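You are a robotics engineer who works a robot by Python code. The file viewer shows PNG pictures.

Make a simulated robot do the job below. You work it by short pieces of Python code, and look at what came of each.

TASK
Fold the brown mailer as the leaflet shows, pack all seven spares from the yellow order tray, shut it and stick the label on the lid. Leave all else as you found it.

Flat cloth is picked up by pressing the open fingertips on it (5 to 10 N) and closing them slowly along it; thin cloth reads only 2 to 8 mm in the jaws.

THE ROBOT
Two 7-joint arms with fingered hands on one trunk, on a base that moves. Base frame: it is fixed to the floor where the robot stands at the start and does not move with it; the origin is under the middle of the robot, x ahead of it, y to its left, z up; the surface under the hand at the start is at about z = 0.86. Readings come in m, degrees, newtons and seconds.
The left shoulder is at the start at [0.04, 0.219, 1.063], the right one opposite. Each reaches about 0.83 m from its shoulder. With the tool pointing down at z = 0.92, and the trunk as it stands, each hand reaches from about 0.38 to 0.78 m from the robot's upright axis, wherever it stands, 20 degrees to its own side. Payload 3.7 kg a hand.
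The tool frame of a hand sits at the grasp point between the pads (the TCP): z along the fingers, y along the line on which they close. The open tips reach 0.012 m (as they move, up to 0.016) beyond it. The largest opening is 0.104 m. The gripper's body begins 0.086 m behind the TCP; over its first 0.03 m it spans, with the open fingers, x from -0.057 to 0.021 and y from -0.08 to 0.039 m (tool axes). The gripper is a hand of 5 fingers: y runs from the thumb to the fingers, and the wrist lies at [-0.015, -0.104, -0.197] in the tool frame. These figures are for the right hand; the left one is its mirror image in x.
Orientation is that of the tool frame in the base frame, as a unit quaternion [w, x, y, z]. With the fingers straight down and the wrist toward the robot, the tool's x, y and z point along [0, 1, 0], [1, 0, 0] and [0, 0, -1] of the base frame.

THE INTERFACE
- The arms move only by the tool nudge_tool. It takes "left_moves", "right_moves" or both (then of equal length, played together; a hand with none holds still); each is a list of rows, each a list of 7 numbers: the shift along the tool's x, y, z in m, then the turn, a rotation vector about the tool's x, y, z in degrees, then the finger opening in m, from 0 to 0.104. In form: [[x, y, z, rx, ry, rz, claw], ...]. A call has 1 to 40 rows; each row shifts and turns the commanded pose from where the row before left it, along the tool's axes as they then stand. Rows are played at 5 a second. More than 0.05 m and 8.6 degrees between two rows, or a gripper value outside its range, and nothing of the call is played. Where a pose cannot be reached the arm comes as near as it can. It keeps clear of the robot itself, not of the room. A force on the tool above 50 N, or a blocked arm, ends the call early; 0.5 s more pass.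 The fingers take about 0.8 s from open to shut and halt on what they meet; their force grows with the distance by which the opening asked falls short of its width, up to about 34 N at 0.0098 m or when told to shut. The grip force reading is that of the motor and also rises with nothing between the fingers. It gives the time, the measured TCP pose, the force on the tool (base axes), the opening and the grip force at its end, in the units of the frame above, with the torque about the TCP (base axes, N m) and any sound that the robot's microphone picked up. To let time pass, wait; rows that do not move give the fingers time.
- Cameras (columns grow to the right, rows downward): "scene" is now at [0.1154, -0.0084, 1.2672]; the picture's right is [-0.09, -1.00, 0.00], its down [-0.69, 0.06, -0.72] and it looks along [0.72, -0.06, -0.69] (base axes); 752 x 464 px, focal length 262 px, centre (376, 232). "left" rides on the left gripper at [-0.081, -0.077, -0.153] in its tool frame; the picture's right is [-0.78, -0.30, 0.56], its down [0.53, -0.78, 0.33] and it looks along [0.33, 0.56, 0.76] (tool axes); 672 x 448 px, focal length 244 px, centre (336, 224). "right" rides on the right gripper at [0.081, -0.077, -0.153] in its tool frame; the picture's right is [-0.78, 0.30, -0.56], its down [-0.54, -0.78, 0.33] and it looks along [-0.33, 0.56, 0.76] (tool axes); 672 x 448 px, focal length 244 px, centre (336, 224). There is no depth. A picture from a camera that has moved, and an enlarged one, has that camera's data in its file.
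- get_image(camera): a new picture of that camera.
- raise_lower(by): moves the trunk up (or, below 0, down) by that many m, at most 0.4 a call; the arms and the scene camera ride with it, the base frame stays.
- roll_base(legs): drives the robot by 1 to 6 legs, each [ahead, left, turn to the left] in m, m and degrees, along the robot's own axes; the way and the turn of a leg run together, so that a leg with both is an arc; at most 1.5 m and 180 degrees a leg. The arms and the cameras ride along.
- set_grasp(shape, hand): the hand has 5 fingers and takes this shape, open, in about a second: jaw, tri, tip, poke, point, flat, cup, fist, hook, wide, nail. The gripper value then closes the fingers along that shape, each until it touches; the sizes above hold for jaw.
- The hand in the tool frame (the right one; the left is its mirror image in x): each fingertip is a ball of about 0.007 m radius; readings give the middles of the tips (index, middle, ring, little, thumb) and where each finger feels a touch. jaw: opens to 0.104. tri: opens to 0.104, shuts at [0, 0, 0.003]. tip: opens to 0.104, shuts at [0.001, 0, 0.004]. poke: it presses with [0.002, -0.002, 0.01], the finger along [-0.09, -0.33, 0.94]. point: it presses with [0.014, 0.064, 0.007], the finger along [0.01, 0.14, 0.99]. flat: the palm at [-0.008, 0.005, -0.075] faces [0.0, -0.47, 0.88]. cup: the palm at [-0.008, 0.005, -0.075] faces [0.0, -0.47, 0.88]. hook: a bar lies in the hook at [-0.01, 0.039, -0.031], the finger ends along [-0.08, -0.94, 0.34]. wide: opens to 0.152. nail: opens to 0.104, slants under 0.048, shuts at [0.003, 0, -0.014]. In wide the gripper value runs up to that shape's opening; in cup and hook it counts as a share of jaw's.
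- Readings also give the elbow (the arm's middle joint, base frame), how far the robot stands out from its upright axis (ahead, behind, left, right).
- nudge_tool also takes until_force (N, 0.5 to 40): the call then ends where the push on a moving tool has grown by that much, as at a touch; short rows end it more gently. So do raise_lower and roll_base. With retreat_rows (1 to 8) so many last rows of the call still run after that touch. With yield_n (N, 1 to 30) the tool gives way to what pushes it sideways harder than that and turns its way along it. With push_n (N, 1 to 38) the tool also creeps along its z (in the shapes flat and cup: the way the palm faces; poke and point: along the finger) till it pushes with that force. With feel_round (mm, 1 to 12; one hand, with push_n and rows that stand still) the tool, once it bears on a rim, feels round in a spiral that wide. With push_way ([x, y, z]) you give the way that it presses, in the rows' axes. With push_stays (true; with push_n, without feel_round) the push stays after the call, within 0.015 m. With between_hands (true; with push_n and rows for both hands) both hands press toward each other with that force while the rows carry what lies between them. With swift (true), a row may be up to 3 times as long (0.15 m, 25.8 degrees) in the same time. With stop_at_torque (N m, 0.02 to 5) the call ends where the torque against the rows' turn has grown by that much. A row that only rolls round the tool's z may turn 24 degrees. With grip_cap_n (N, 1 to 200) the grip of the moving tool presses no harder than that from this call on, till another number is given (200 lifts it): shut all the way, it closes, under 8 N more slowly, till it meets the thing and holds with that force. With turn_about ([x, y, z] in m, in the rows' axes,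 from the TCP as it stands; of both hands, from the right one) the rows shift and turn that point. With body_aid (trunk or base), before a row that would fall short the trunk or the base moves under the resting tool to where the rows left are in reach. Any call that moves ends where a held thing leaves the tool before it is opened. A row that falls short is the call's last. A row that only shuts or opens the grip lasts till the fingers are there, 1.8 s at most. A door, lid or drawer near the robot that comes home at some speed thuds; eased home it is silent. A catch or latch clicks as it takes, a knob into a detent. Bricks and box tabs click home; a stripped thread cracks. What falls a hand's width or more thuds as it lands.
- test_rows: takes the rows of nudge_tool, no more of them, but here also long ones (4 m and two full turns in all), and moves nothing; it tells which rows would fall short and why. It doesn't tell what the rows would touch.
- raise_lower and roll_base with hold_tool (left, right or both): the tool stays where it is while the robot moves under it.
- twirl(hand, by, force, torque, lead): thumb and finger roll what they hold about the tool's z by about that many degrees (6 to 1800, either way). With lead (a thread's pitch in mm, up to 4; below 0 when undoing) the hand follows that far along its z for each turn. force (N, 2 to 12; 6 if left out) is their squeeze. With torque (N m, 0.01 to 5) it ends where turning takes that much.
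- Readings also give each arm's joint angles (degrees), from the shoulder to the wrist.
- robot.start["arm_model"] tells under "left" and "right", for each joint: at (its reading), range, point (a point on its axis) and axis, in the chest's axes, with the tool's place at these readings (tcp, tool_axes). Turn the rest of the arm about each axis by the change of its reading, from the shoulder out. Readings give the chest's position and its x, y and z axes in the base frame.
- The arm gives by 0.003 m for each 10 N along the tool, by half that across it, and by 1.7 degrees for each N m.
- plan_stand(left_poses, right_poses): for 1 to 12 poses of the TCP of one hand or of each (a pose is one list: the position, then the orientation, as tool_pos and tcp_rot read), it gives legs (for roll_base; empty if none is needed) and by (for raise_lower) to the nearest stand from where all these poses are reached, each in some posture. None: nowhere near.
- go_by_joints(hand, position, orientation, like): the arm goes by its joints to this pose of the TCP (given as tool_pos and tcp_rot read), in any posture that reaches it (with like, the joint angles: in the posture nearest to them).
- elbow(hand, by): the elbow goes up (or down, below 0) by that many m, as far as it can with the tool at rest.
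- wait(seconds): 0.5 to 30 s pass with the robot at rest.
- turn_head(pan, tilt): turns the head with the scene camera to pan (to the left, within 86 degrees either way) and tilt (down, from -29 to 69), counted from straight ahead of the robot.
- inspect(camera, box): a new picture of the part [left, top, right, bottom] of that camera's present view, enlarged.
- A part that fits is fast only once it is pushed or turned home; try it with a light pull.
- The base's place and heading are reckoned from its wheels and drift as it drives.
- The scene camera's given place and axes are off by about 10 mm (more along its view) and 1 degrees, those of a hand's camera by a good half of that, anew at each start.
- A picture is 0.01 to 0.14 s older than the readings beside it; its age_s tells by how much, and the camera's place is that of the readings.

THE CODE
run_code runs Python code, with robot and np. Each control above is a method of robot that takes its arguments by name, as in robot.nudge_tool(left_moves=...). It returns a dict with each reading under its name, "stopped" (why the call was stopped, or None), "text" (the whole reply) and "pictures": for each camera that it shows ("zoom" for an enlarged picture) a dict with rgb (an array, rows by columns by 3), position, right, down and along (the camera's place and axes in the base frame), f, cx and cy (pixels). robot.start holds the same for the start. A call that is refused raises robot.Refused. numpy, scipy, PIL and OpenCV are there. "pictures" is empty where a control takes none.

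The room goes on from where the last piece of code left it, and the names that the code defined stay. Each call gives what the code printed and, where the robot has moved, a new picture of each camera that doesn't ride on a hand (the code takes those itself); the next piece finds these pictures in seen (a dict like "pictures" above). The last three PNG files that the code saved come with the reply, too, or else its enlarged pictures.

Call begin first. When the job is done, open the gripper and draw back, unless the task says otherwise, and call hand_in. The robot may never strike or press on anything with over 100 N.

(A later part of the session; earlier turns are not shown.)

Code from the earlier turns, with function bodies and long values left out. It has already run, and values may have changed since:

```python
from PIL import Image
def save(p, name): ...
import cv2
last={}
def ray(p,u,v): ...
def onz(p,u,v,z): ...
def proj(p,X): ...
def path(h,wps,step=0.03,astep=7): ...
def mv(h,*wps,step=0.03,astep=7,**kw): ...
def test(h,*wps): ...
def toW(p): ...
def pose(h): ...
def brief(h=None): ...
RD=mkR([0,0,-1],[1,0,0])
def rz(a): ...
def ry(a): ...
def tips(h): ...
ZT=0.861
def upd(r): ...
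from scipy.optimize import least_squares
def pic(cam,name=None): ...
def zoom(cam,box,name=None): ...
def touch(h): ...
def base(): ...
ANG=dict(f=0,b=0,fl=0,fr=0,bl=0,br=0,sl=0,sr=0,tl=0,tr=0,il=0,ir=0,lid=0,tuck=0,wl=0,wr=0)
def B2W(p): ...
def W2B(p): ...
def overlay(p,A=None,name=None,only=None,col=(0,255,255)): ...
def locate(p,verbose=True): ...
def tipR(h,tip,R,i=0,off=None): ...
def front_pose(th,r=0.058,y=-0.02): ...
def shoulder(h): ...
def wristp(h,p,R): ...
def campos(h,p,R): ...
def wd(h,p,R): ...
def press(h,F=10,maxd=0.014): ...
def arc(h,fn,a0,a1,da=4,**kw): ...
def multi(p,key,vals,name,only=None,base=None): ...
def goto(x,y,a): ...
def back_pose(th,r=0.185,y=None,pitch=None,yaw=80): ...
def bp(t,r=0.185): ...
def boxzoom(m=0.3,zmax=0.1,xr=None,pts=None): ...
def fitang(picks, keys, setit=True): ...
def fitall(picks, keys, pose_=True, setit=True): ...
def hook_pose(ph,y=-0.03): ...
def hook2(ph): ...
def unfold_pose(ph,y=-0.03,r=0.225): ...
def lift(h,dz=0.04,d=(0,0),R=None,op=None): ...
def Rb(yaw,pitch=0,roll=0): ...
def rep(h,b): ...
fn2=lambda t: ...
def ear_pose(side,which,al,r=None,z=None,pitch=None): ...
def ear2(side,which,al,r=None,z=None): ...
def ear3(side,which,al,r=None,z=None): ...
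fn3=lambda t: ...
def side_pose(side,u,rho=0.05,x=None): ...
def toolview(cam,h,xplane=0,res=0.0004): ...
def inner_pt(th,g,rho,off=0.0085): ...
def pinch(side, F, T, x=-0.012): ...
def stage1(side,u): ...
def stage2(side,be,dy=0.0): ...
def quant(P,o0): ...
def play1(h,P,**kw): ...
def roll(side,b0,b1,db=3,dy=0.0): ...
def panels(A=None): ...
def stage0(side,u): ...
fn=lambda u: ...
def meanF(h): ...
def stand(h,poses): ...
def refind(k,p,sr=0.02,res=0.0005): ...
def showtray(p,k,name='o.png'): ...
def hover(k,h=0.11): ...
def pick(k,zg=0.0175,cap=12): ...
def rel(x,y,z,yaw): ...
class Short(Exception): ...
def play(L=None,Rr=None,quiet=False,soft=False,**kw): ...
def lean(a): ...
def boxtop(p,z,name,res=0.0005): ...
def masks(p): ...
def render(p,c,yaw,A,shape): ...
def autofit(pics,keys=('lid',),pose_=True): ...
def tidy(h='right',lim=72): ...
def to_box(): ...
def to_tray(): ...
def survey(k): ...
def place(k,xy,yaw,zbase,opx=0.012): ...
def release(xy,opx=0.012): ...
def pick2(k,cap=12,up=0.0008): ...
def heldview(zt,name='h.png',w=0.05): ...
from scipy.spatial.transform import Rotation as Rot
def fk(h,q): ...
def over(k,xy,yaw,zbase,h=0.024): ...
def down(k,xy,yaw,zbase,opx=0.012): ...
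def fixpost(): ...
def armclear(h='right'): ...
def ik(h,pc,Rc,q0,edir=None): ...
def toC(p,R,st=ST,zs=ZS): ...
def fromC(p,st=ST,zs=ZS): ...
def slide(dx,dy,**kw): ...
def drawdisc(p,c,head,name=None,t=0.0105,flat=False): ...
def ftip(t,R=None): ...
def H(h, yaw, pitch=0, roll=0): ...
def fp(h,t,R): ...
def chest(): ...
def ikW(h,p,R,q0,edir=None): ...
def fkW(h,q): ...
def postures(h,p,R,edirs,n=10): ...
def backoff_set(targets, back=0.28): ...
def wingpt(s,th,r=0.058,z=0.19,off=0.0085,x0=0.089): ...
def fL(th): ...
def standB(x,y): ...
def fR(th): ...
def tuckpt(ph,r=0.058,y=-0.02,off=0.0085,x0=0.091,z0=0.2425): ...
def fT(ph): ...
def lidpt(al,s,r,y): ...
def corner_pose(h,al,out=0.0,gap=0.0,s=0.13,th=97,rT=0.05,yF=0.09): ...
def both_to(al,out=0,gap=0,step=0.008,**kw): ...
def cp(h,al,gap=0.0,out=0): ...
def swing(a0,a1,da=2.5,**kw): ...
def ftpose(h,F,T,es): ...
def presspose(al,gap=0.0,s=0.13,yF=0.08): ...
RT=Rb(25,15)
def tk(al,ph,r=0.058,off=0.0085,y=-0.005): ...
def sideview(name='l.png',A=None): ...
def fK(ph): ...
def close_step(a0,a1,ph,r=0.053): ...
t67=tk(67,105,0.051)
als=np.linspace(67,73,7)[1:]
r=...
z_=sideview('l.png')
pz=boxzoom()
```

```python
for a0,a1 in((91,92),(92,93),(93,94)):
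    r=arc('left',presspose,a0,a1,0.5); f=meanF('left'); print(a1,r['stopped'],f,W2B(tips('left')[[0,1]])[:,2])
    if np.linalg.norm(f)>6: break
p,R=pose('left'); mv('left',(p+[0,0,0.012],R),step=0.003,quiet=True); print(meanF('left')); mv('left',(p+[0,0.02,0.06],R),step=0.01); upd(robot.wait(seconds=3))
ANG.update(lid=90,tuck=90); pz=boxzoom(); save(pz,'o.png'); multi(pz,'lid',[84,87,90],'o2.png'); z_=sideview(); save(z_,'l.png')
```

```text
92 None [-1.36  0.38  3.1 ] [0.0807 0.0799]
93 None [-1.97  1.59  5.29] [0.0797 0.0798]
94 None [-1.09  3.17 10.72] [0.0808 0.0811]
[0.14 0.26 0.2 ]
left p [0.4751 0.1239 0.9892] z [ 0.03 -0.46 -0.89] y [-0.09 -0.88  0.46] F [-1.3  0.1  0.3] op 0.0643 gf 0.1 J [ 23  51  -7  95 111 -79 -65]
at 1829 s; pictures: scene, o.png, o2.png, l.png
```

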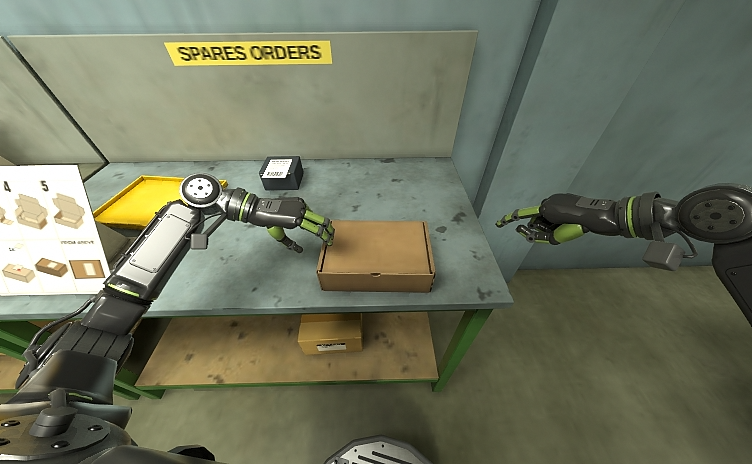

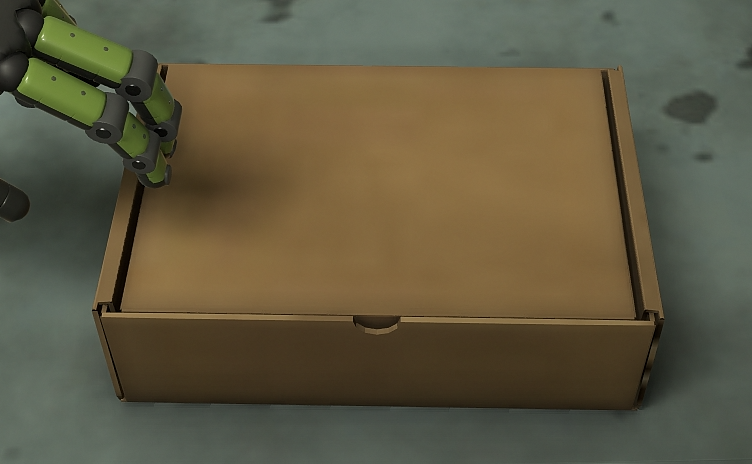

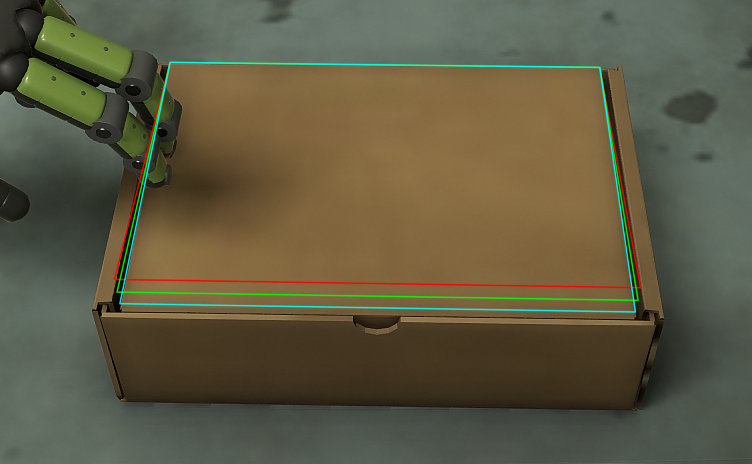

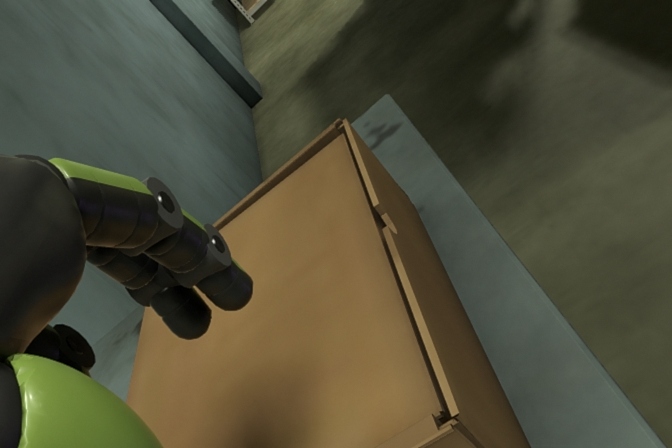

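```python
ANG['lid']=91.5
p,R=pose('left'); w=[(p+[0,0.03,0.05],R),([0.56,0.25,1.03],rz(-20)@RD)]
print(Rot.from_matrix(R.T@w[1][1]).magnitude()*57.3); test('left',*w); mv('left',*w,step=0.025,astep=6)
goto(0.03,0.10,0); brief('left'); upd(robot.turn_head(pan=14,tilt=36))
ps=pic('scene'); uv=proj(ps,np.array([0.90,0.31,0.91])); zs1=zoom('scene',[uv[0]-62,uv[1]-39,uv[0]+63,uv[1]+38],'z1.png')
mv('left',([0.72,0.32,1.02],rz(0)@ry(-15)@RD),step=0.025); upd(robot.wait(seconds=0.5))
pl=pic('left','l.png'); uv=proj(pl,np.array([0.90,0.31,0.92])); zl1=zoom('left',[uv[0]-90,uv[1]-60,uv[0]+90,uv[1]+60],'z2.png')
```

```text
79.04127527500835
every row is in reach
left fingertips at the last pose, as now bent (base frame): [[0.568, 0.19, 1.028], [0.571, 0.208, 1.028], [0.526, 0.232, 1.087], [0.527, 0.243, 1.094], [0.489, 0.213, 1.028]]
left p [0.5602 0.2501 1.0308] z [ 0. -0. -1.] y [ 0.94 -0.34  0.  ] F [ 0.9 -1.1 -0.9] op 0.0643 gf 0.1 J [ 38  67 -19 104  65 -79  18]
base [0.0284 0.0963 0.2   ] None
left p [0.5273 0.5023 1.0302] z [ 0. -0. -1.] y [ 1.   -0.05  0.  ] F [ 0.8 -0.   0.4] op 0.0643 gf 0.1 J [ 38  67 -19 104  65 -78  18]
left p [0.7183 0.316  1.0208] z [ 0.26 -0.   -0.97] y [ 0.97 -0.01  0.26] F [ 0.3 -0.5  0.2] op 0.0643 gf 0.1 J [ 58  28 -38  80  28 -70  29]
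at 1840 s; pictures: scene, z1.png, l.png, z2.png
```

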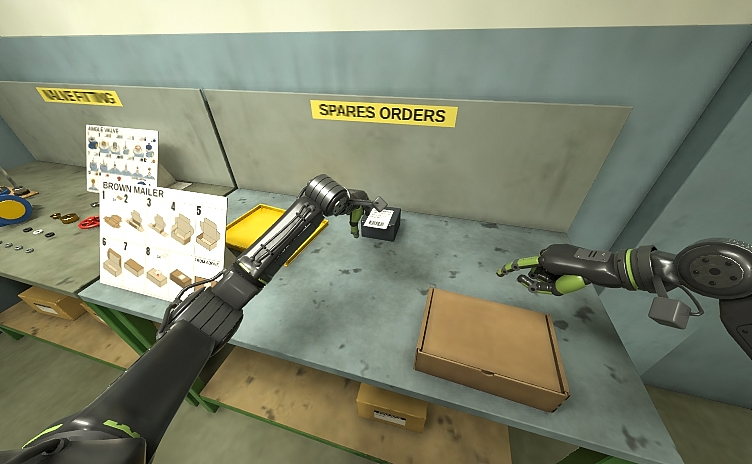

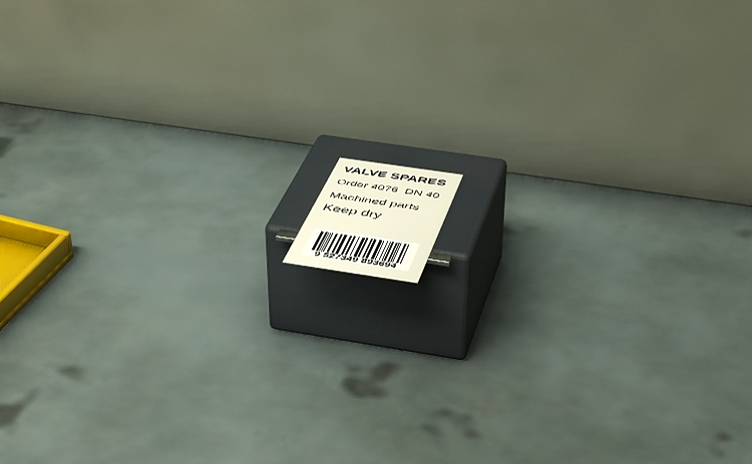

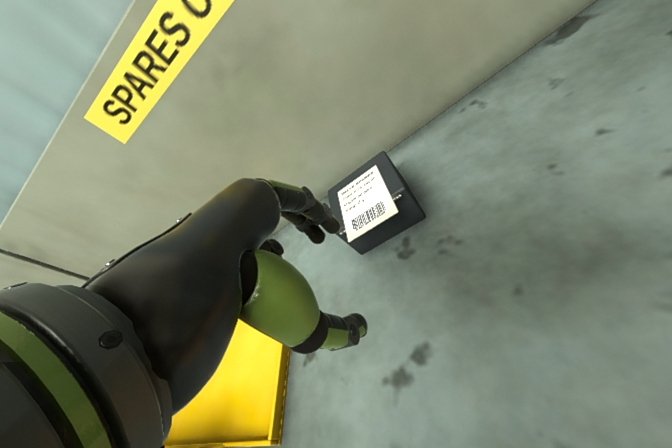

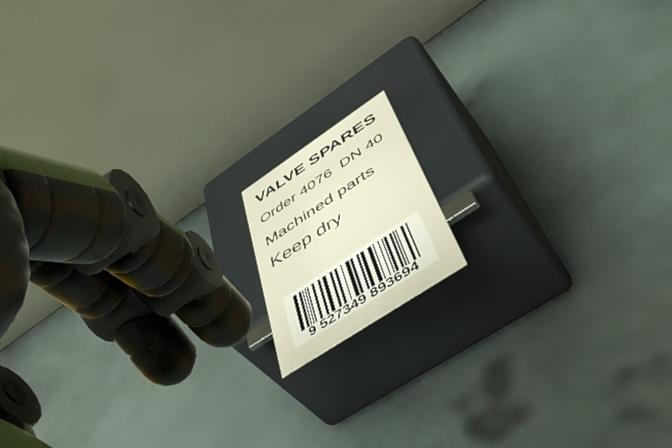

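```python
mv('left',([0.77,0.25,0.975],rz(25)@ry(-35)@RD),step=0.02); upd(robot.wait(seconds=0.5))
pl=pic('left','l.png'); uv=proj(pl,np.array([0.90,0.30,0.92])); zl2=zoom('left',[uv[0]-105,uv[1]-70,uv[0]+105,uv[1]+70],'z2.png')
def tri(obs):
    A=np.zeros((3,3)); b=np.zeros(3)
    for p,u,v in obs:
        o,d=ray(p,u,v); M=np.eye(3)-np.outer(d,d); A+=M; b+=M@o
    X=np.linalg.solve(A,b); return X,[round(float(np.linalg.norm(proj(p,X)-[u,v])),1) for p,u,v in obs]
for n,a,b in(('FL',(283,262),(282,378)),('FR',(418,283),(467,265)),('BL',(339,158),(242,191)),('BR',(463,174),(383,91))): print(n,tri([(zs1,*a),(zl1,*b)]))
```

```text
left p [0.7722 0.2518 0.9746] z [ 0.52  0.25 -0.82] y [0.74 0.35 0.57] F [-0.   0.4 -0.7] op 0.0643 gf 0.0 J [ 56   7 -47  61 -24 -67  70]
FL (array([0.822 , 0.3423, 0.9386]), [0.7, 1.1])
FR (array([0.824 , 0.2673, 0.9355]), [0.9, 1.4])
BL (array([0.9468, 0.3434, 0.9317]), [0.3, 0.4])
BR (array([0.9463, 0.2663, 0.9312]), [0.7, 0.9])
at 1842 s; pictures: scene, l.png, z2.png
```

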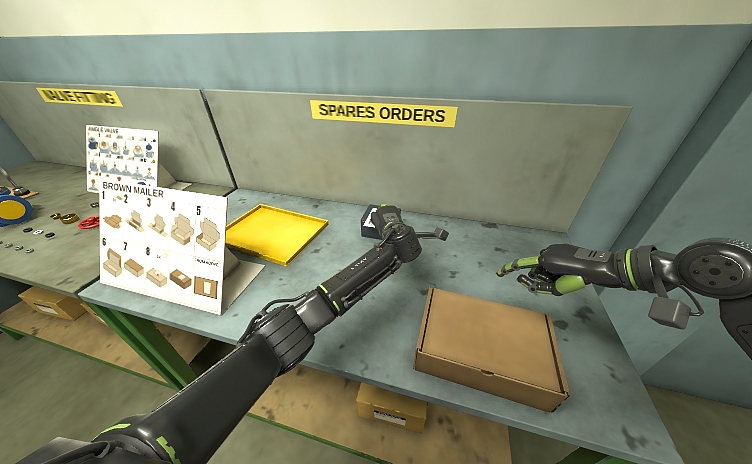

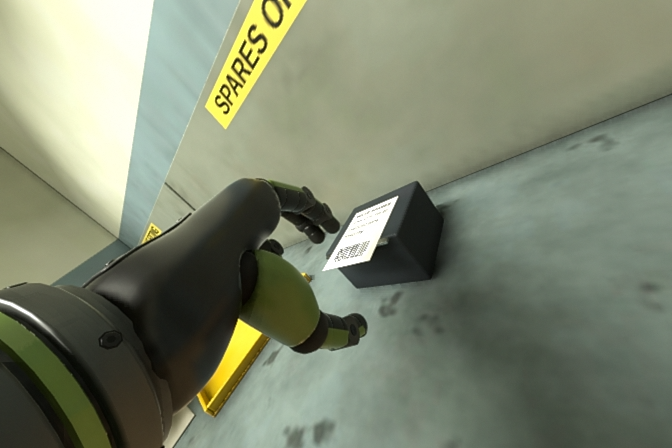

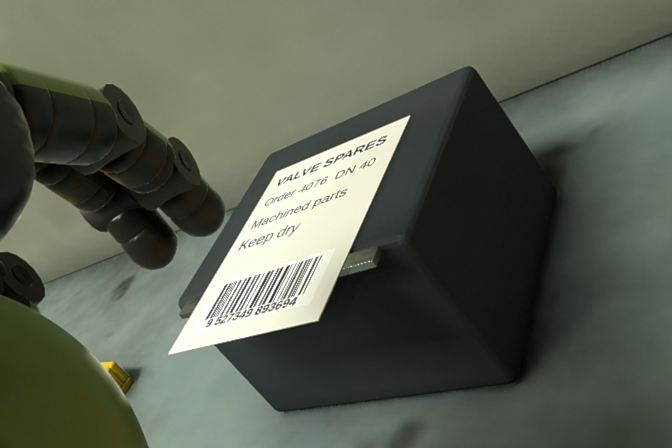

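```python
LC={}
for n,a,b,c in(('FL',(283,262),(282,378),(168,354)),('FR',(418,283),(467,265),(319,321)),('BL',(339,158),(242,191),(276,169)),('BR',(463,174),(383,91),(410,115))):
    print(n,tri([(zl2,*c),(zl1,*b)]),tri([(zs1,*a),(zl2,*c),(zl1,*b)])); LC[n]=tri([(zl2,*c),(zl1,*b)])[0]
print('bar',tri([(zl1,478,203),(zl2,374,262)]),'base FR',onz(zl2,518,381,ZT),onz(zl1,571,288,ZT),'base FL',onz(zl2,278,410,ZT),onz(zl1,332,425,ZT))
ps=pic('scene'); zf=zoom('scene',[180,255,240,315],'z.png')
```

```text
FL (array([0.8264, 0.3447, 0.9349]), [0.3, 0.3]) (array([0.8257, 0.3437, 0.9356]), [1.0, 0.3, 1.7])
FR (array([0.8256, 0.268 , 0.9338]), [0.2, 0.2]) (array([0.8252, 0.2675, 0.9344]), [1.0, 0.5, 1.4])
BL (array([0.9415, 0.3415, 0.936 ]), [1.1, 1.2]) (array([0.9413, 0.3416, 0.9357]), [1.1, 1.8, 0.5])
BR (array([0.9414, 0.2659, 0.9342]), [0.7, 0.7]) (array([0.9413, 0.2656, 0.9345]), [0.7, 0.3, 1.2])
bar (array([0.8499, 0.2551, 0.9327]), [0.4, 0.5]) base FR [0.8573 0.2441 0.861 ] [0.857  0.2472 0.861 ] base FL [0.8601 0.3631 0.861 ] [0.8598 0.3635 0.861 ]
at 1842 s; pictures: z.png
```

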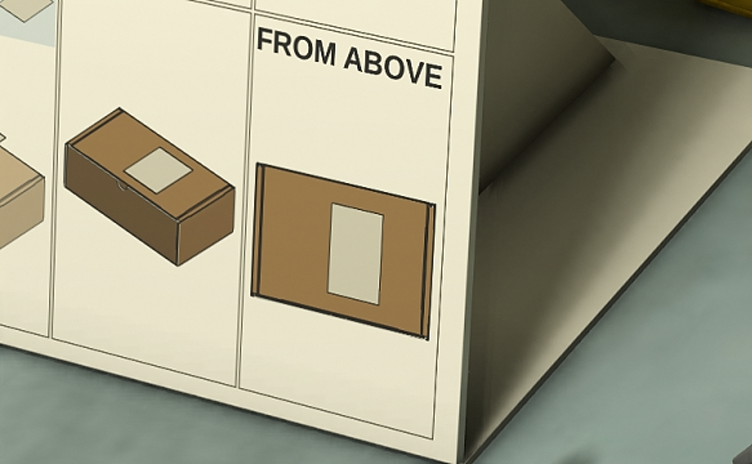

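```python
src=np.float32([[257,163],[435.5,203],[429.5,340],[251,296]]); dst=np.float32([[0.0863,0.1335],[0.0863,-0.1335],[-0.0863,-0.1335],[-0.0863,0.1335]])
Hm=cv2.getPerspectiveTransform(src,dst); q=cv2.perspectiveTransform(np.float32([[[331,203],[384,215],[379,305],[327,292]]]),Hm)[0]; print(q,q.mean(0))
print(last['left_fingertips'],last['right_joint angles'])
```

```text
[[ 0.0566  0.0194]
 [ 0.0567 -0.0596]
 [-0.058  -0.0581]
 [-0.0575  0.0194]] [-0.0006 -0.0197]
[[-0.0097, 0.0404, 0.004], [0.0094, 0.0403, 0.0038], [0.025, -0.0066, -0.0546], [0.036, -0.0086, -0.0618], [0.0003, -0.0418, 0.0029]] [48.5, 48.3, -31.0, 104.4, 85.6, -69.8, -19.4]
at 1842 s; pictures: none, as the robot has not moved
```

```python
LT=np.array([-0.0005,-0.020])
mv('left',([0.66,0.28,1.04],rz(10)@ry(-30)@RD),step=0.025,quiet=True)
mv('right',rel(0.40,-0.30,1.15,25),step=0.03,quiet=True); tidy()
goto(0.03,0.16,0); brief('left'); brief('right')
RLab=rz(-1.2)@ry(-57)@RD; pg=np.array([0.836,0.3055,0.9375])
print(wristp('left',pg,RLab),campos('left',pg,RLab))
shB=np.array([-0.055,0,0])
postures('left',pg+shB,RLab,[(0,1,-0.5),(0,1,0.3)]); postures('left',pg+shB+[-0.08,0,0.05],RLab,[(0,1,-0.2)])
```

```text
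base [0.0355 0.162  0.1   ] None
left p [0.6617 0.3449 1.0379] z [ 0.49  0.08 -0.87] y [0.85 0.16 0.5 ] F [0.5 0.  0.2] op 0.0643 gf 0.1 J [ 48  28 -41 105   0 -79  51]
right p [ 0.4324 -0.1349  1.1496] z [-0. -0. -1.] y [ 0.91  0.42 -0.  ] F [ 0.1 -0.2 -1. ] op 0.0961 gf 0.0 J [ 60  71 -23 122  89 -93  19]
[0.6145 0.3251 0.9576] [0.6641 0.2281 0.9563]
left (0, 1, -0.5) [ 51.  20. -65.  60. -57. -36. 113.] elbow(box) [-0.23  0.48  0.16]
left (0, 1, -0.5) [ 51.  20. -65.  60. 123.  36. -67.] elbow(box) [-0.23  0.48  0.16]
left (0, 1, 0.3) [  71.   22. -106.   60.  -38.  -51.  133.] elbow(box) [-0.19  0.49  0.24]
left (0, 1, 0.3) [  71.   22. -106.   60.  142.   51.  -47.] elbow(box) [-0.19  0.49  0.24]
left (0, 1, -0.2) [ 55.  35. -78.  91. -39. -55. 102.] elbow(box) [-0.25  0.55  0.19]
left (0, 1, -0.2) [ 55.  35. -78.  91. 141.  55. -78.] elbow(box) [-0.25  0.55  0.19]
at 1848 s; pictures: scene
```

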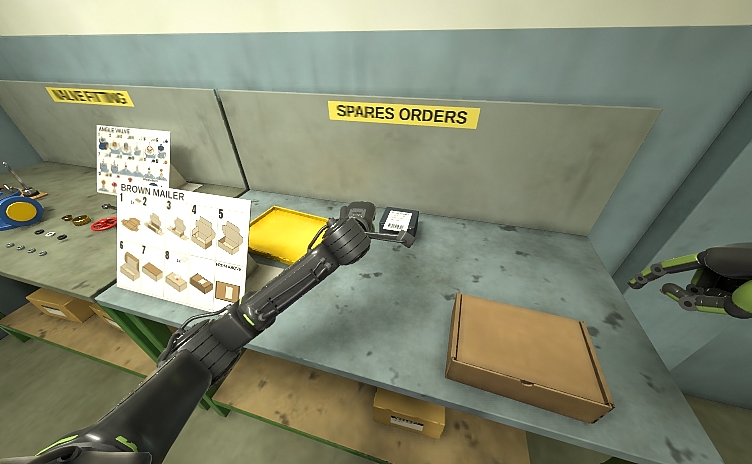

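```python
goto(0.085,0.16,0)
w=[([0.75,0.3055,0.99],rz(-1.2)@ry(-48)@RD,0.04),([0.785,0.3055,0.945],RLab,0.04)]
test('left',*w,(pg,RLab)); mv('left',*w,step=0.015,astep=5); upd(robot.wait(seconds=0.5)); print(toW(last['left_elbow']),tips('left')[[0,1,4]])
def labview(name='z.png'):
    pl=pic('left'); uv=proj(pl,np.array([0.85,0.305,0.935])); z_=zoom('left',[uv[0]-90,uv[1]-60,uv[0]+90,uv[1]+60]); im=np.ascontiguousarray(z_['rgb']).astype(np.uint8).copy()
    for k,X in LC.items(): q=proj(z_,X); cv2.drawMarker(im,(int(q[0]),int(q[1])),(255,0,255),0,10,1)
    Image.fromarray(im).save(name); return z_
zl3=labview(); pl=pic('left','l.png')
```

```text
base [0.0829 0.1617 0.2   ] None
every row is in reach
left fingertips at the last pose, as now bent (base frame): [[0.816, 0.306, 0.971], [0.813, 0.323, 0.971], [0.737, 0.327, 0.963], [0.729, 0.337, 0.966], [0.771, 0.307, 0.903]]
left p [0.7842 0.3049 0.9469] z [ 0.84 -0.02 -0.55] y [ 0.55 -0.01  0.84] F [ 0.2 -0.3  0.7] op 0.041 gf 0.0 J [ 32  17 -36  77 -56 -28  85]
[0.3014 0.458  0.9559] [[0.8023 0.2968 0.9679]
 [0.8022 0.3136 0.967 ]
 [0.7713 0.3051 0.9219]]
at 1853 s; pictures: scene, z.png, l.png
```

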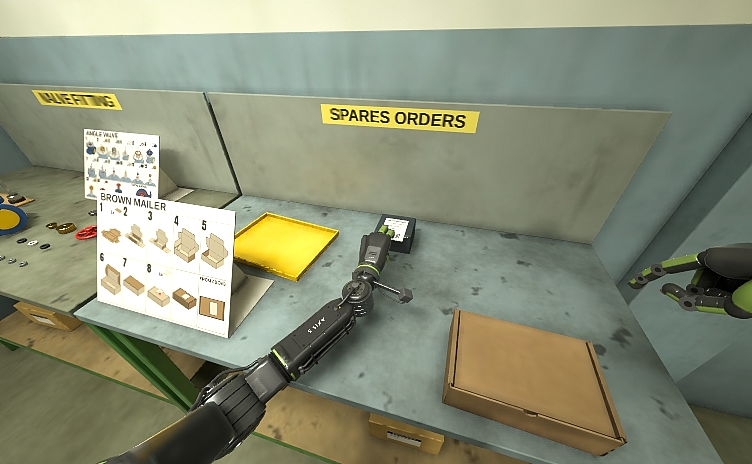

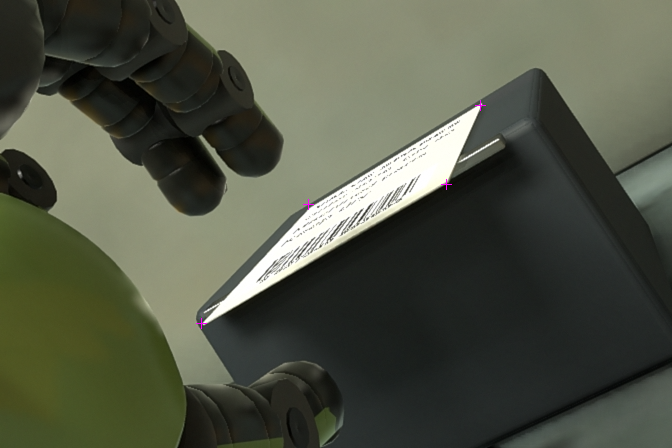

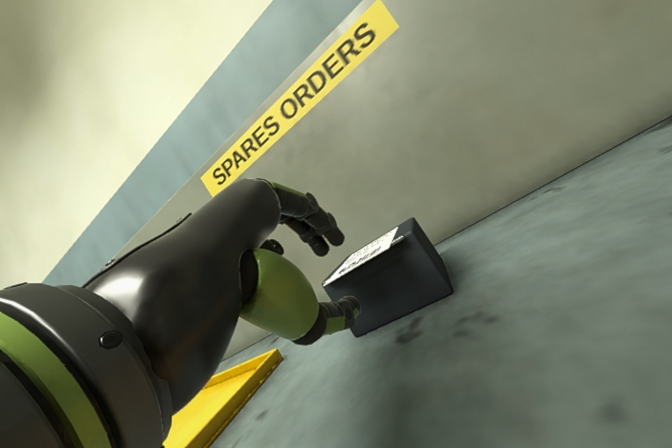

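```python
r=upd(robot.elbow(hand='left',by=0.05)); brief('left')
pg=np.array([0.8375,0.3055,0.9372])
r=mv('left',([0.805,0.3055,0.939],RLab,0.03),(pg,RLab,0.03),step=0.005,until_force=2); upd(robot.wait(seconds=0.5)); print(pose('left')[0]-pg,touch('left'),toW(last['left_elbow']))
e=pose('left')[0]-pg
if np.abs(e).max()>0.001: mv('left',(pg-0.3*e,RLab,0.03),step=0.003,quiet=True); upd(robot.wait(seconds=0.5))
mv('left',(None,None,0.014),quiet=True); upd(robot.wait(seconds=0.6)); print(tips('left')[[0,1,4]],touch('left')); labview();
```

```text
left p [0.7843 0.3042 0.9463] z [ 0.84 -0.02 -0.54] y [ 0.54 -0.01  0.84] F [ 0.6 -0.  -0.1] op 0.041 gf 0.1 J [ 44  26 -60  77 -52 -41 102]
left p [0.8363 0.3072 0.9356] z [ 0.84 -0.01 -0.54] y [ 0.54 -0.01  0.84] F [0.  0.  0.3] op 0.0309 gf 0.1 J [ 50  19 -61  58 -61 -34 113]
[-0.0016  0.0019 -0.0014] None [0.3614 0.4677 1.0164]
[[0.8504 0.2978 0.9485]
 [0.8507 0.3143 0.9478]
 [0.8329 0.3059 0.9237]] None
at 1861 s; pictures: scene, z.png
```

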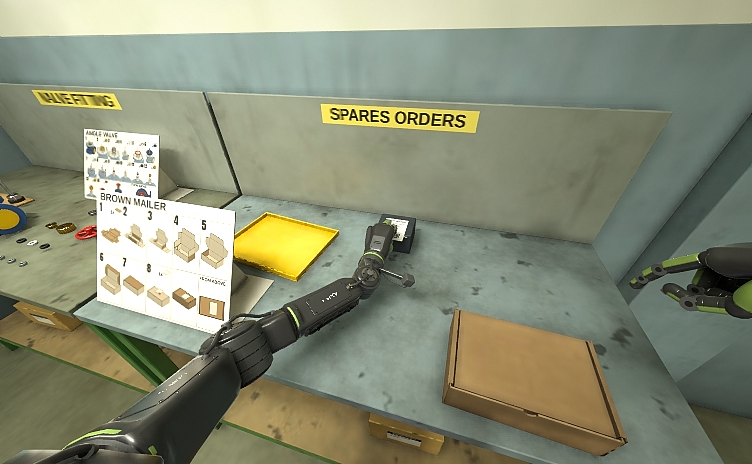

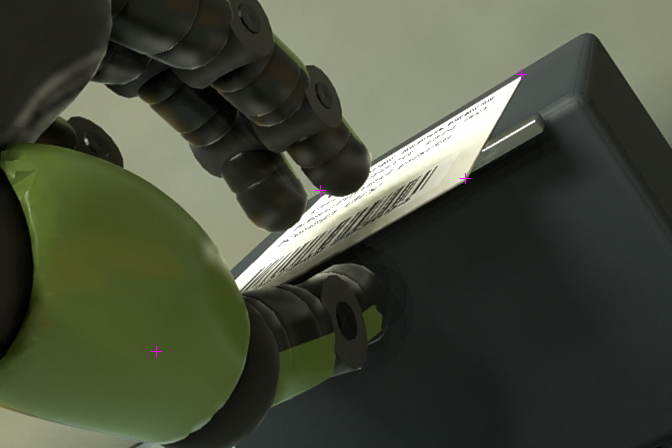

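```python
p,R=pose('left'); r=play1('left',[(p,R,0.006),(p,R,0.0),(p,R,0.0)],grip_cap_n=10); upd(robot.wait(seconds=0.8)); brief('left'); print(touch('left'),meanF('left'),last['left_fingertips']); labview()
ps=pic('scene'); uv=proj(ps,np.array([0.87,0.305,0.93])); zoom('scene',[uv[0]-62,uv[1]-39,uv[0]+63,uv[1]+38],'z1.png');
```

```text
left p [0.8387 0.3039 0.9398] z [ 0.84 -0.02 -0.54] y [ 0.54 -0.01  0.84] F [-0.3 -0.3  1.6] op 0.005 gf 10.3 J [ 50  19 -60  58 -61 -33 113]
[[-0.0088, 0.0031, 0.0061], [0.0059, 0.0051, 0.0097], None, None, [-0.0017, -0.0076, -0.0095]] [-0.02 -0.3   2.12] [[-0.0082, 0.007, 0.0033], [0.0092, 0.0074, 0.002], [0.025, -0.0051, -0.0647], [0.0367, -0.0055, -0.0702], [-0.0008, -0.0081, 0.0016]]
at 1864 s; pictures: scene, z.png, z1.png
```

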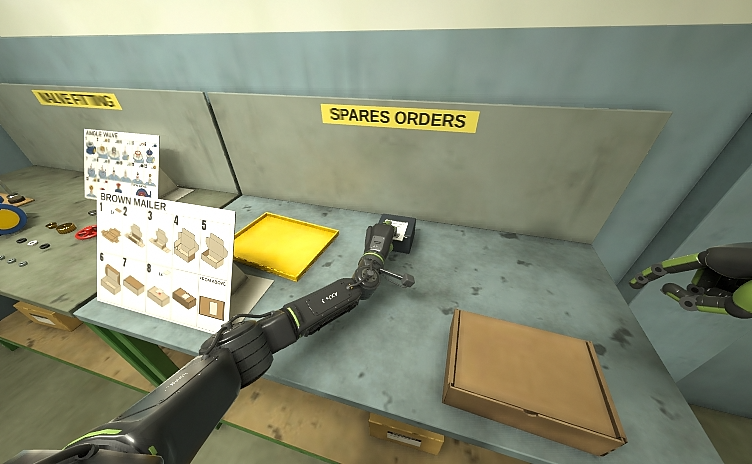

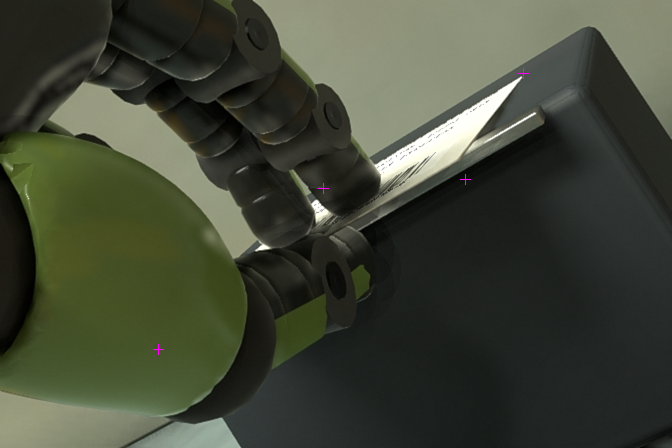

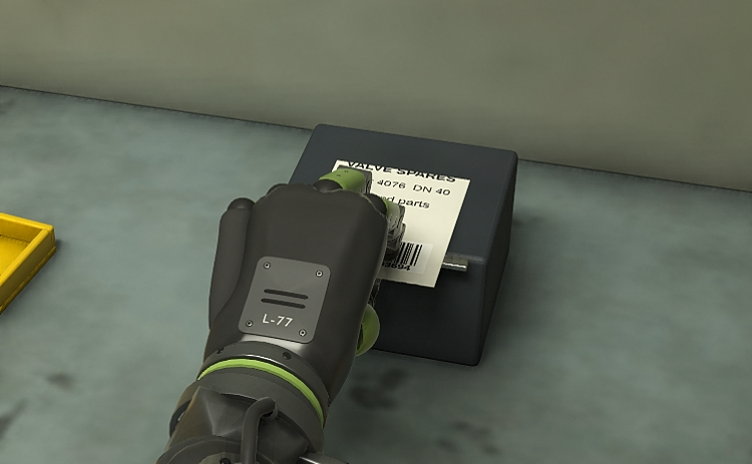

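```python
p,R=pose('left'); r=mv('left',(p+[0.0,0,0.02],R,0),step=0.003,until_force=5); print(meanF('left'),touch('left')); labview()
ps=pic('scene'); zoom('scene',[uv[0]-62,uv[1]-45,uv[0]+63,uv[1]+32],'z1.png');
```

```text
left p [0.8387 0.3048 0.9594] z [ 0.84 -0.03 -0.55] y [ 0.55 -0.01  0.84] F [-0.3  0.8 -0.2] op 0.0044 gf 9.8 J [ 51  20 -60  62 -54 -33 107]
[-0.07 -0.22  0.21] [[-0.0079, 0.0003, 0.0042], [0.0092, 0.0017, 0.0041], None, None, [-0.0003, -0.001, -0.0001]]
at 1866 s; pictures: scene, z.png, z1.png
```

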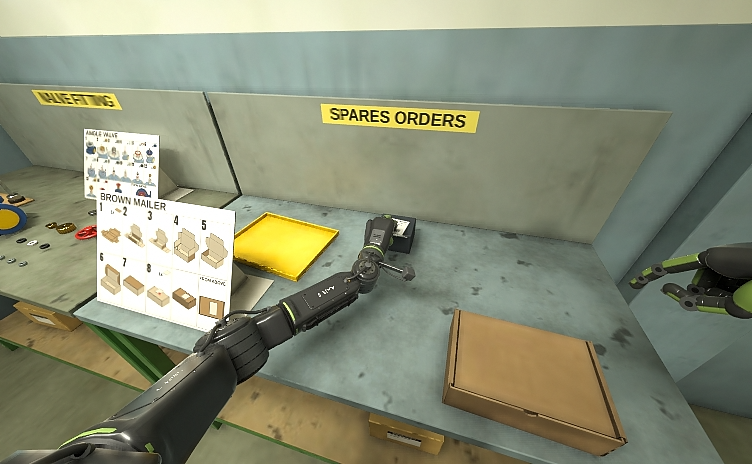

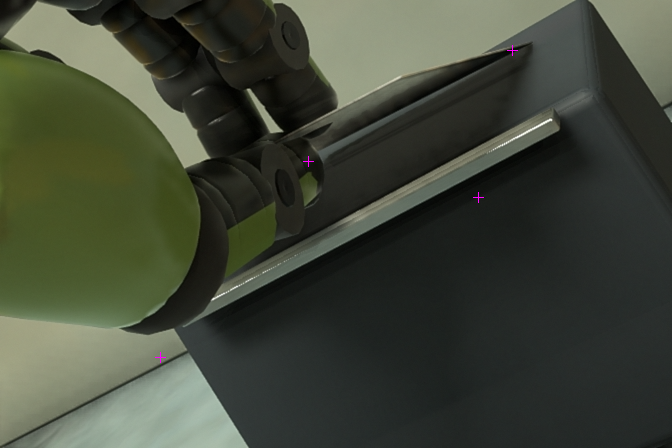

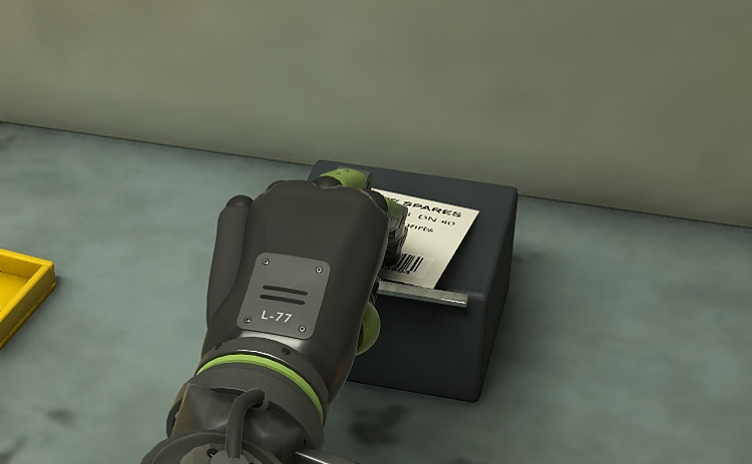

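```python
p,R=pose('left'); r=mv('left',(p+[0.005,0,0.035],R,0),(p+[0.005,0,0.075],R,0),step=0.005); upd(robot.wait(seconds=1)); print(meanF('left'),touch('left'),last['left_opening'])
pl=pic('left'); uv2=proj(pl,pose('left')[0]+pose('left')[1]@np.array([0,0,0.04])); zl4=zoom('left',[uv2[0]-90,uv2[1]-60,uv2[0]+90,uv2[1]+60],'z.png')
ps=pic('scene'); zs4=zoom('scene',[uv[0]-62,uv[1]-55,uv[0]+63,uv[1]+22],'z1.png'); pr=pic('right','r.png')
```

```text
left p [0.8434 0.3051 1.0349] z [ 0.84 -0.02 -0.55] y [ 0.55 -0.01  0.84] F [0.1 1.5 0.5] op 0.0045 gf 9.6 J [ 57  24 -60  70 -36 -36  91]
[ 0.25 -0.1  -0.16] [[-0.009, 0.0002, 0.0015], [0.0095, 0.0015, 0.0018], None, None, [-0.001, 0.0006, 0.002]] 0.0045
at 1871 s; pictures: scene, z.png, z1.png, r.png
```

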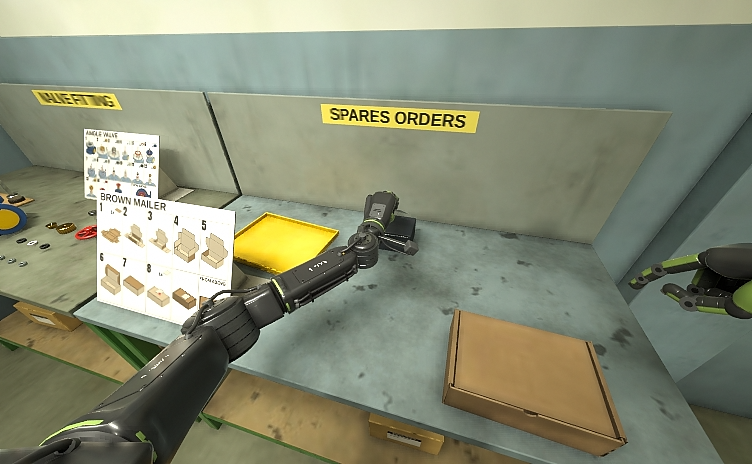

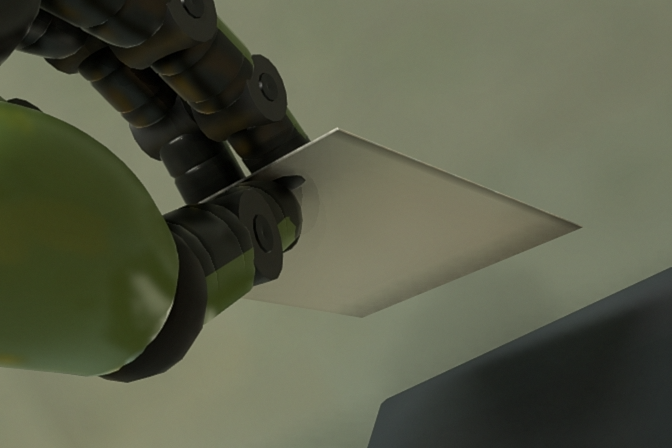

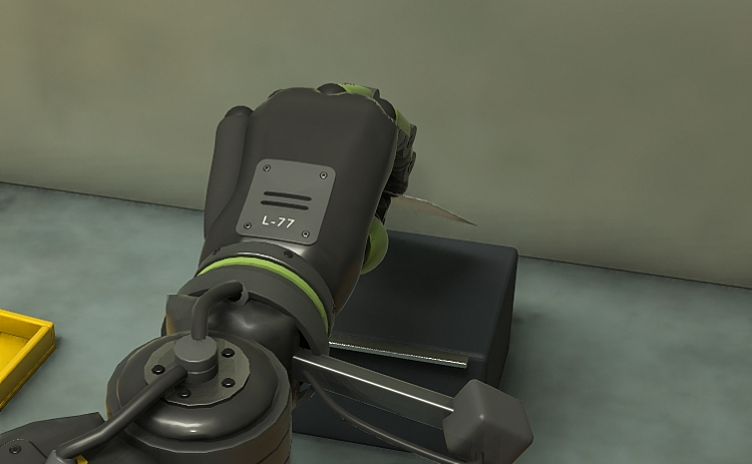

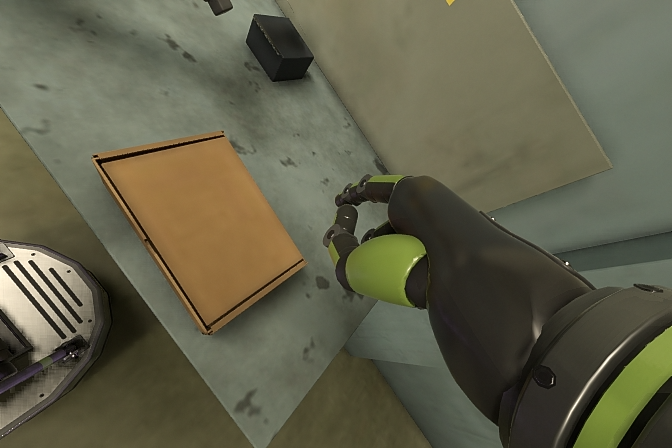

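```python
LW,LLn=0.076,0.115
def labcorners(x):
    # tool frame; x: near-edge middle (3), rotation vector (3)
    Rl=Rot.from_rotvec(x[3:]).as_matrix(); return {k:x[:3]+Rl@np.array(v) for k,v in dict(FL=(LW/2,0,0),FR=(-LW/2,0,0),BL=(LW/2,0,LLn),BR=(-LW/2,0,LLn)).items()}
def fitlabel(obs,hp,x0=None,edges=()):
    p,R=hp
    def res(x):
        C=labcorners(x); out=[]
        for pc,k,u,v in obs: out+=list(proj(pc,p+R@C[k])-[u,v])
        for pc,k1,k2,u,v in edges:
            a,b=proj(pc,p+R@C[k1]),proj(pc,p+R@C[k2]); d=(b-a)/np.linalg.norm(b-a); out.append(d[0]*(v-a[1])-d[1]*(u-a[0]))
        n=Rot.from_rotvec(x[3:]).as_matrix()[:,1]; out.append(((np.array([0,0.0007,0.002])-x[:3])@n)*2000)
        return out
    s=least_squares(res,np.array([0,0,-0.012,0,0,0.]) if x0 is None else x0); print('label',np.round(s.x[:3],4),np.round(np.degrees(s.x[3:]),1),'res',np.round(s.fun,1)); return s.x
XL=fitlabel([(zl4,'FR',337,129),(zl4,'BR',582,227),(zl4,'BL',364,317)],pose('left'),edges=[(zl4,'FR','FL',205,198),(zl4,'BL','FL',252,300)])
print(labcorners(XL)); p,R=pose('left'); print(proj(zs4,p+R@labcorners(XL)['BR']),proj(zs4,p+R@labcorners(XL)['FR']))
```

```text
label [ 0.0096  0.0018 -0.0043] [ 3.2 -6.3  5.8] res [-0.7 -1.   0.2  0.3 -0.5  0.5  1.6 -1.3  0.5]
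{'FL': array([ 0.0472,  0.0055, -0.0001]), 'FR': array([-0.0279, -0.0019, -0.0086]), 'BL': array([ 0.035 , -0.0016,  0.1141]), 'BR': array([-0.0402, -0.009 ,  0.1056])}
[477.8588 226.6719] [427.7683 200.7824]
at 1871 s; pictures: none, as the robot has not moved
```

```python
p,R=pose('left'); mv('left',([0.70,0.30,1.08],R,0),([0.62,0.27,1.10],rz(-10)@R,0),step=0.02); print(touch('left'))
goto(-0.03,0.12,0); goto(-0.075,-0.03,10); brief('left'); print(touch('left'))
upd(robot.turn_head(pan=-8,tilt=42)); ANG.update(lid=91.5,tuck=89,wl=90,wr=90); pz=boxzoom(); autofit([pz],keys=()); overlay(pz,None,'o.png',only=['lid','f','tl','tr','sl','sr'])
pl=pic('left'); uv2=proj(pl,pose('left')[0]+pose('left')[1]@np.array([0,0,0.04])); zl5=zoom('left',[uv2[0]-90,uv2[1]-60,uv2[0]+90,uv2[1]+60],'z.png')
ps=pic('scene'); uv=proj(ps,pose('left')[0]+pose('left')[1]@np.array([0,0,0.04])); zs5=zoom('scene',[uv[0]-62,uv[1]-39,uv[0]+63,uv[1]+38],'z1.png')
```

```text
left p [0.6208 0.2702 1.0992] z [ 0.82 -0.16 -0.55] y [ 0.54 -0.1   0.84] F [-0.7  0.  -0.6] op 0.0034 gf 10.1 J [ 49  46 -62 129 -21 -62  77]
[[-0.0082, -0.0012, 0.0019], [0.0109, 0.0009, 0.0024], None, None, [-0.0008, 0.0003, 0.0016]]
base [-0.0312  0.1197  0.3   ] None
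base [-0.078  -0.0293 10.1   ] None
left p [0.4331 0.1699 1.1001] z [ 0.84 -0.02 -0.55] y [ 0.55 -0.01  0.84] F [ 0.4 -0.1 -0.2] op 0.0026 gf 9.4 J [ 49  46 -62 130 -21 -62  77]
[[-0.0077, -0.0004, 0.0018], [0.0099, 0.0016, 0.0019], None, None, [0.0003, -0.0005, 0.0014]]
fit [ 0.5087 -0.0191] -3.6 {}
at 1880 s; pictures: scene, o.png, z.png, z1.png
```

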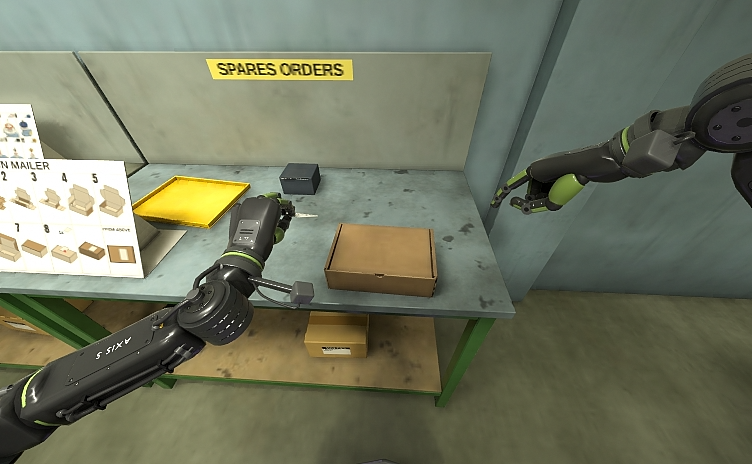

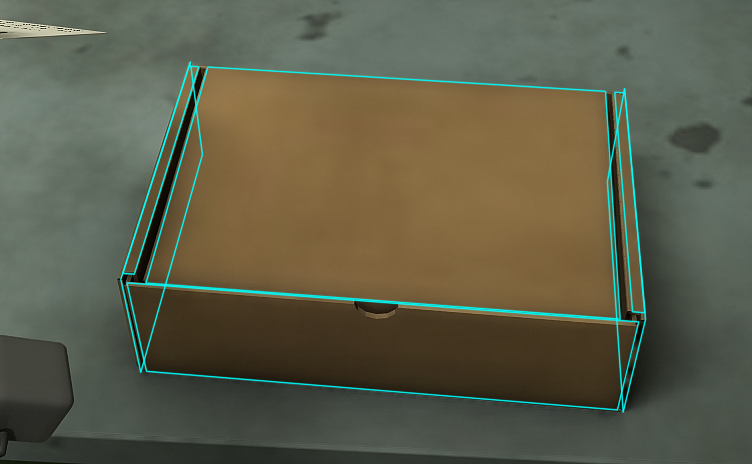

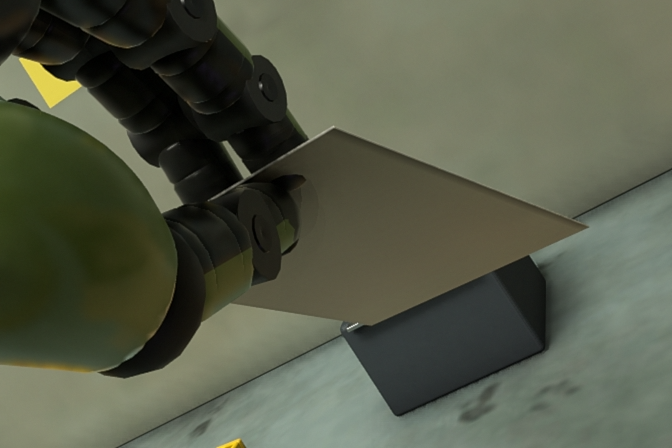

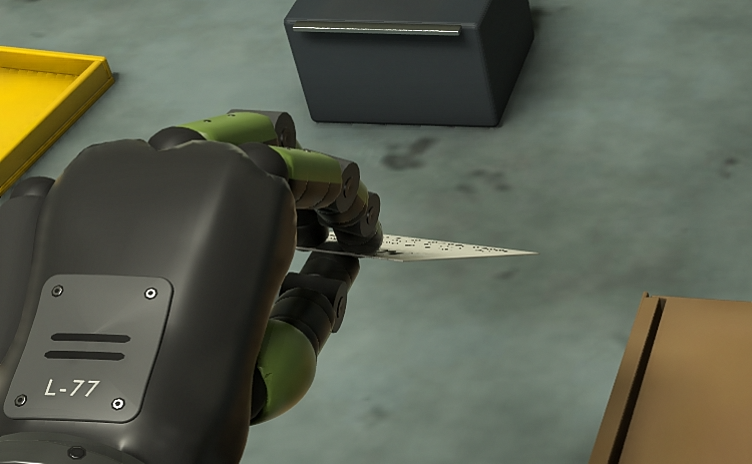

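```python
XL=fitlabel([(zl5,'FR',334,126),(zl5,'BR',588,227),(zl5,'BL',372,325),(zs5,'BR',538,253),(zs5,'FR',402,261)],pose('left'),XL,edges=[(zl5,'FR','FL',208,200),(zl5,'BL','FL',240,304)])
ZL=0.0778
def labpose(h,tilt,XL_=None,dxy=(0,0),dyaw=0):
    # hand pose that puts the label's far edge h above the lid at its place, label tilted by tilt, label rigid in the hand
    x=XL if XL_ is None else XL_; Rl=Rot.from_rotvec(x[3:]).as_matrix(); Rd=Rb(dyaw,90-tilt); R=Rd@Rl.T
    far=B2W([LT[0]+LLn/2+dxy[0],LT[1]+dxy[1],ZL+h]); return far-R@(x[:3]+Rl@np.array([0,0,LLn])),R,0.0
w=[labpose(0.08,38,dxy=(-0.02,0.05)),labpose(0.03,38)]
print([round(wd('left',*x[:2]),3) for x in w],W2B(w[1][0]),w[1][1][:,2],W2B(wristp('left',*w[1][:2]))); test('left',*[x[:2] for x in w],labpose(0,38)[:2])
mv('left',*w,step=0.015,astep=4); print(touch('left'))
RR=Rb(65,0); w=[fp('right',[0.0,-0.17,0.22],RR),fp('right',[0.05,-0.075,0.17],RR)]; print([round(wd('right',*x),3) for x in w]); mv('right',*w,step=0.02); upd(robot.wait(seconds=0.5))
pr=pic('right'); uv=proj(pr,B2W([0,-0.02,0.11])); zr=zoom('right',[uv[0]-150,uv[1]-100,uv[0]+150,uv[1]+100])
def drawlab(pc,name,x=None):
    im=overlay(pc,None,None,only=['lid']); p,R=pose('left'); C=labcorners(XL if x is None else x)
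    for k in C: q=proj(pc,p+R@C[k]); cv2.drawMarker(im,(int(q[0]),int(q[1])),(255,0,255),0,10,1)
    T=np.array([proj(pc,B2W([LT[0]+a*LLn/2,LT[1]+b*LW/2,ZL-0.0015+a*0.0015])) for a,b in((1,1),(1,-1),(-1,-1),(-1,1))]); cv2.polylines(im,[np.int32(T)],True,(0,255,0),1)
    Image.fromarray(im).save(name)
drawlab(zr,'r.png'); drawlab(boxzoom(),'o.png')
```

```text
label [ 0.0096  0.0013 -0.0044] [ 3.9 -7.2  4.3] res [-1.8  0.6 -0.7  0.4 -1.3 -0.   2.7  0.7  2.7 -1.3  0.7 -0.3  1.1]
[np.float64(0.378), np.float64(0.433)] [-0.0294 -0.029   0.1749] [ 0.8252  0.0768 -0.5596] [-0.2506 -0.0467  0.1992]
every row is in reach
left fingertips at the last pose, as now bent (base frame): [[0.511, -0.108, 1.012], [0.507, -0.09, 1.012], [0.443, -0.091, 1.042], [0.434, -0.081, 1.044], [0.503, -0.1, 1.004]]
left p [ 0.4785 -0.0468  1.0382] z [ 0.83  0.08 -0.56] y [0.56 0.03 0.83] F [-0.5 -0.3  0.1] op 0.0028 gf 9.8 J [ 50   2 -76  98 -40 -80  75]
[[-0.0081, 0.0003, 0.0018], [0.0098, 0.0009, 0.002], None, None, [0.0, 0.0002, 0.002]]
[np.float64(0.46), np.float64(0.497)]
right p [ 0.534  -0.1626  1.0322] z [-0. -0. -1.] y [ 0.48  0.88 -0.  ] F [ 0.1  0.3 -0.3] op 0.0961 gf 0.1 J [ 63  40 -38  80  77 -84 -25]
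at 1887 s; pictures: scene, r.png, o.png
```

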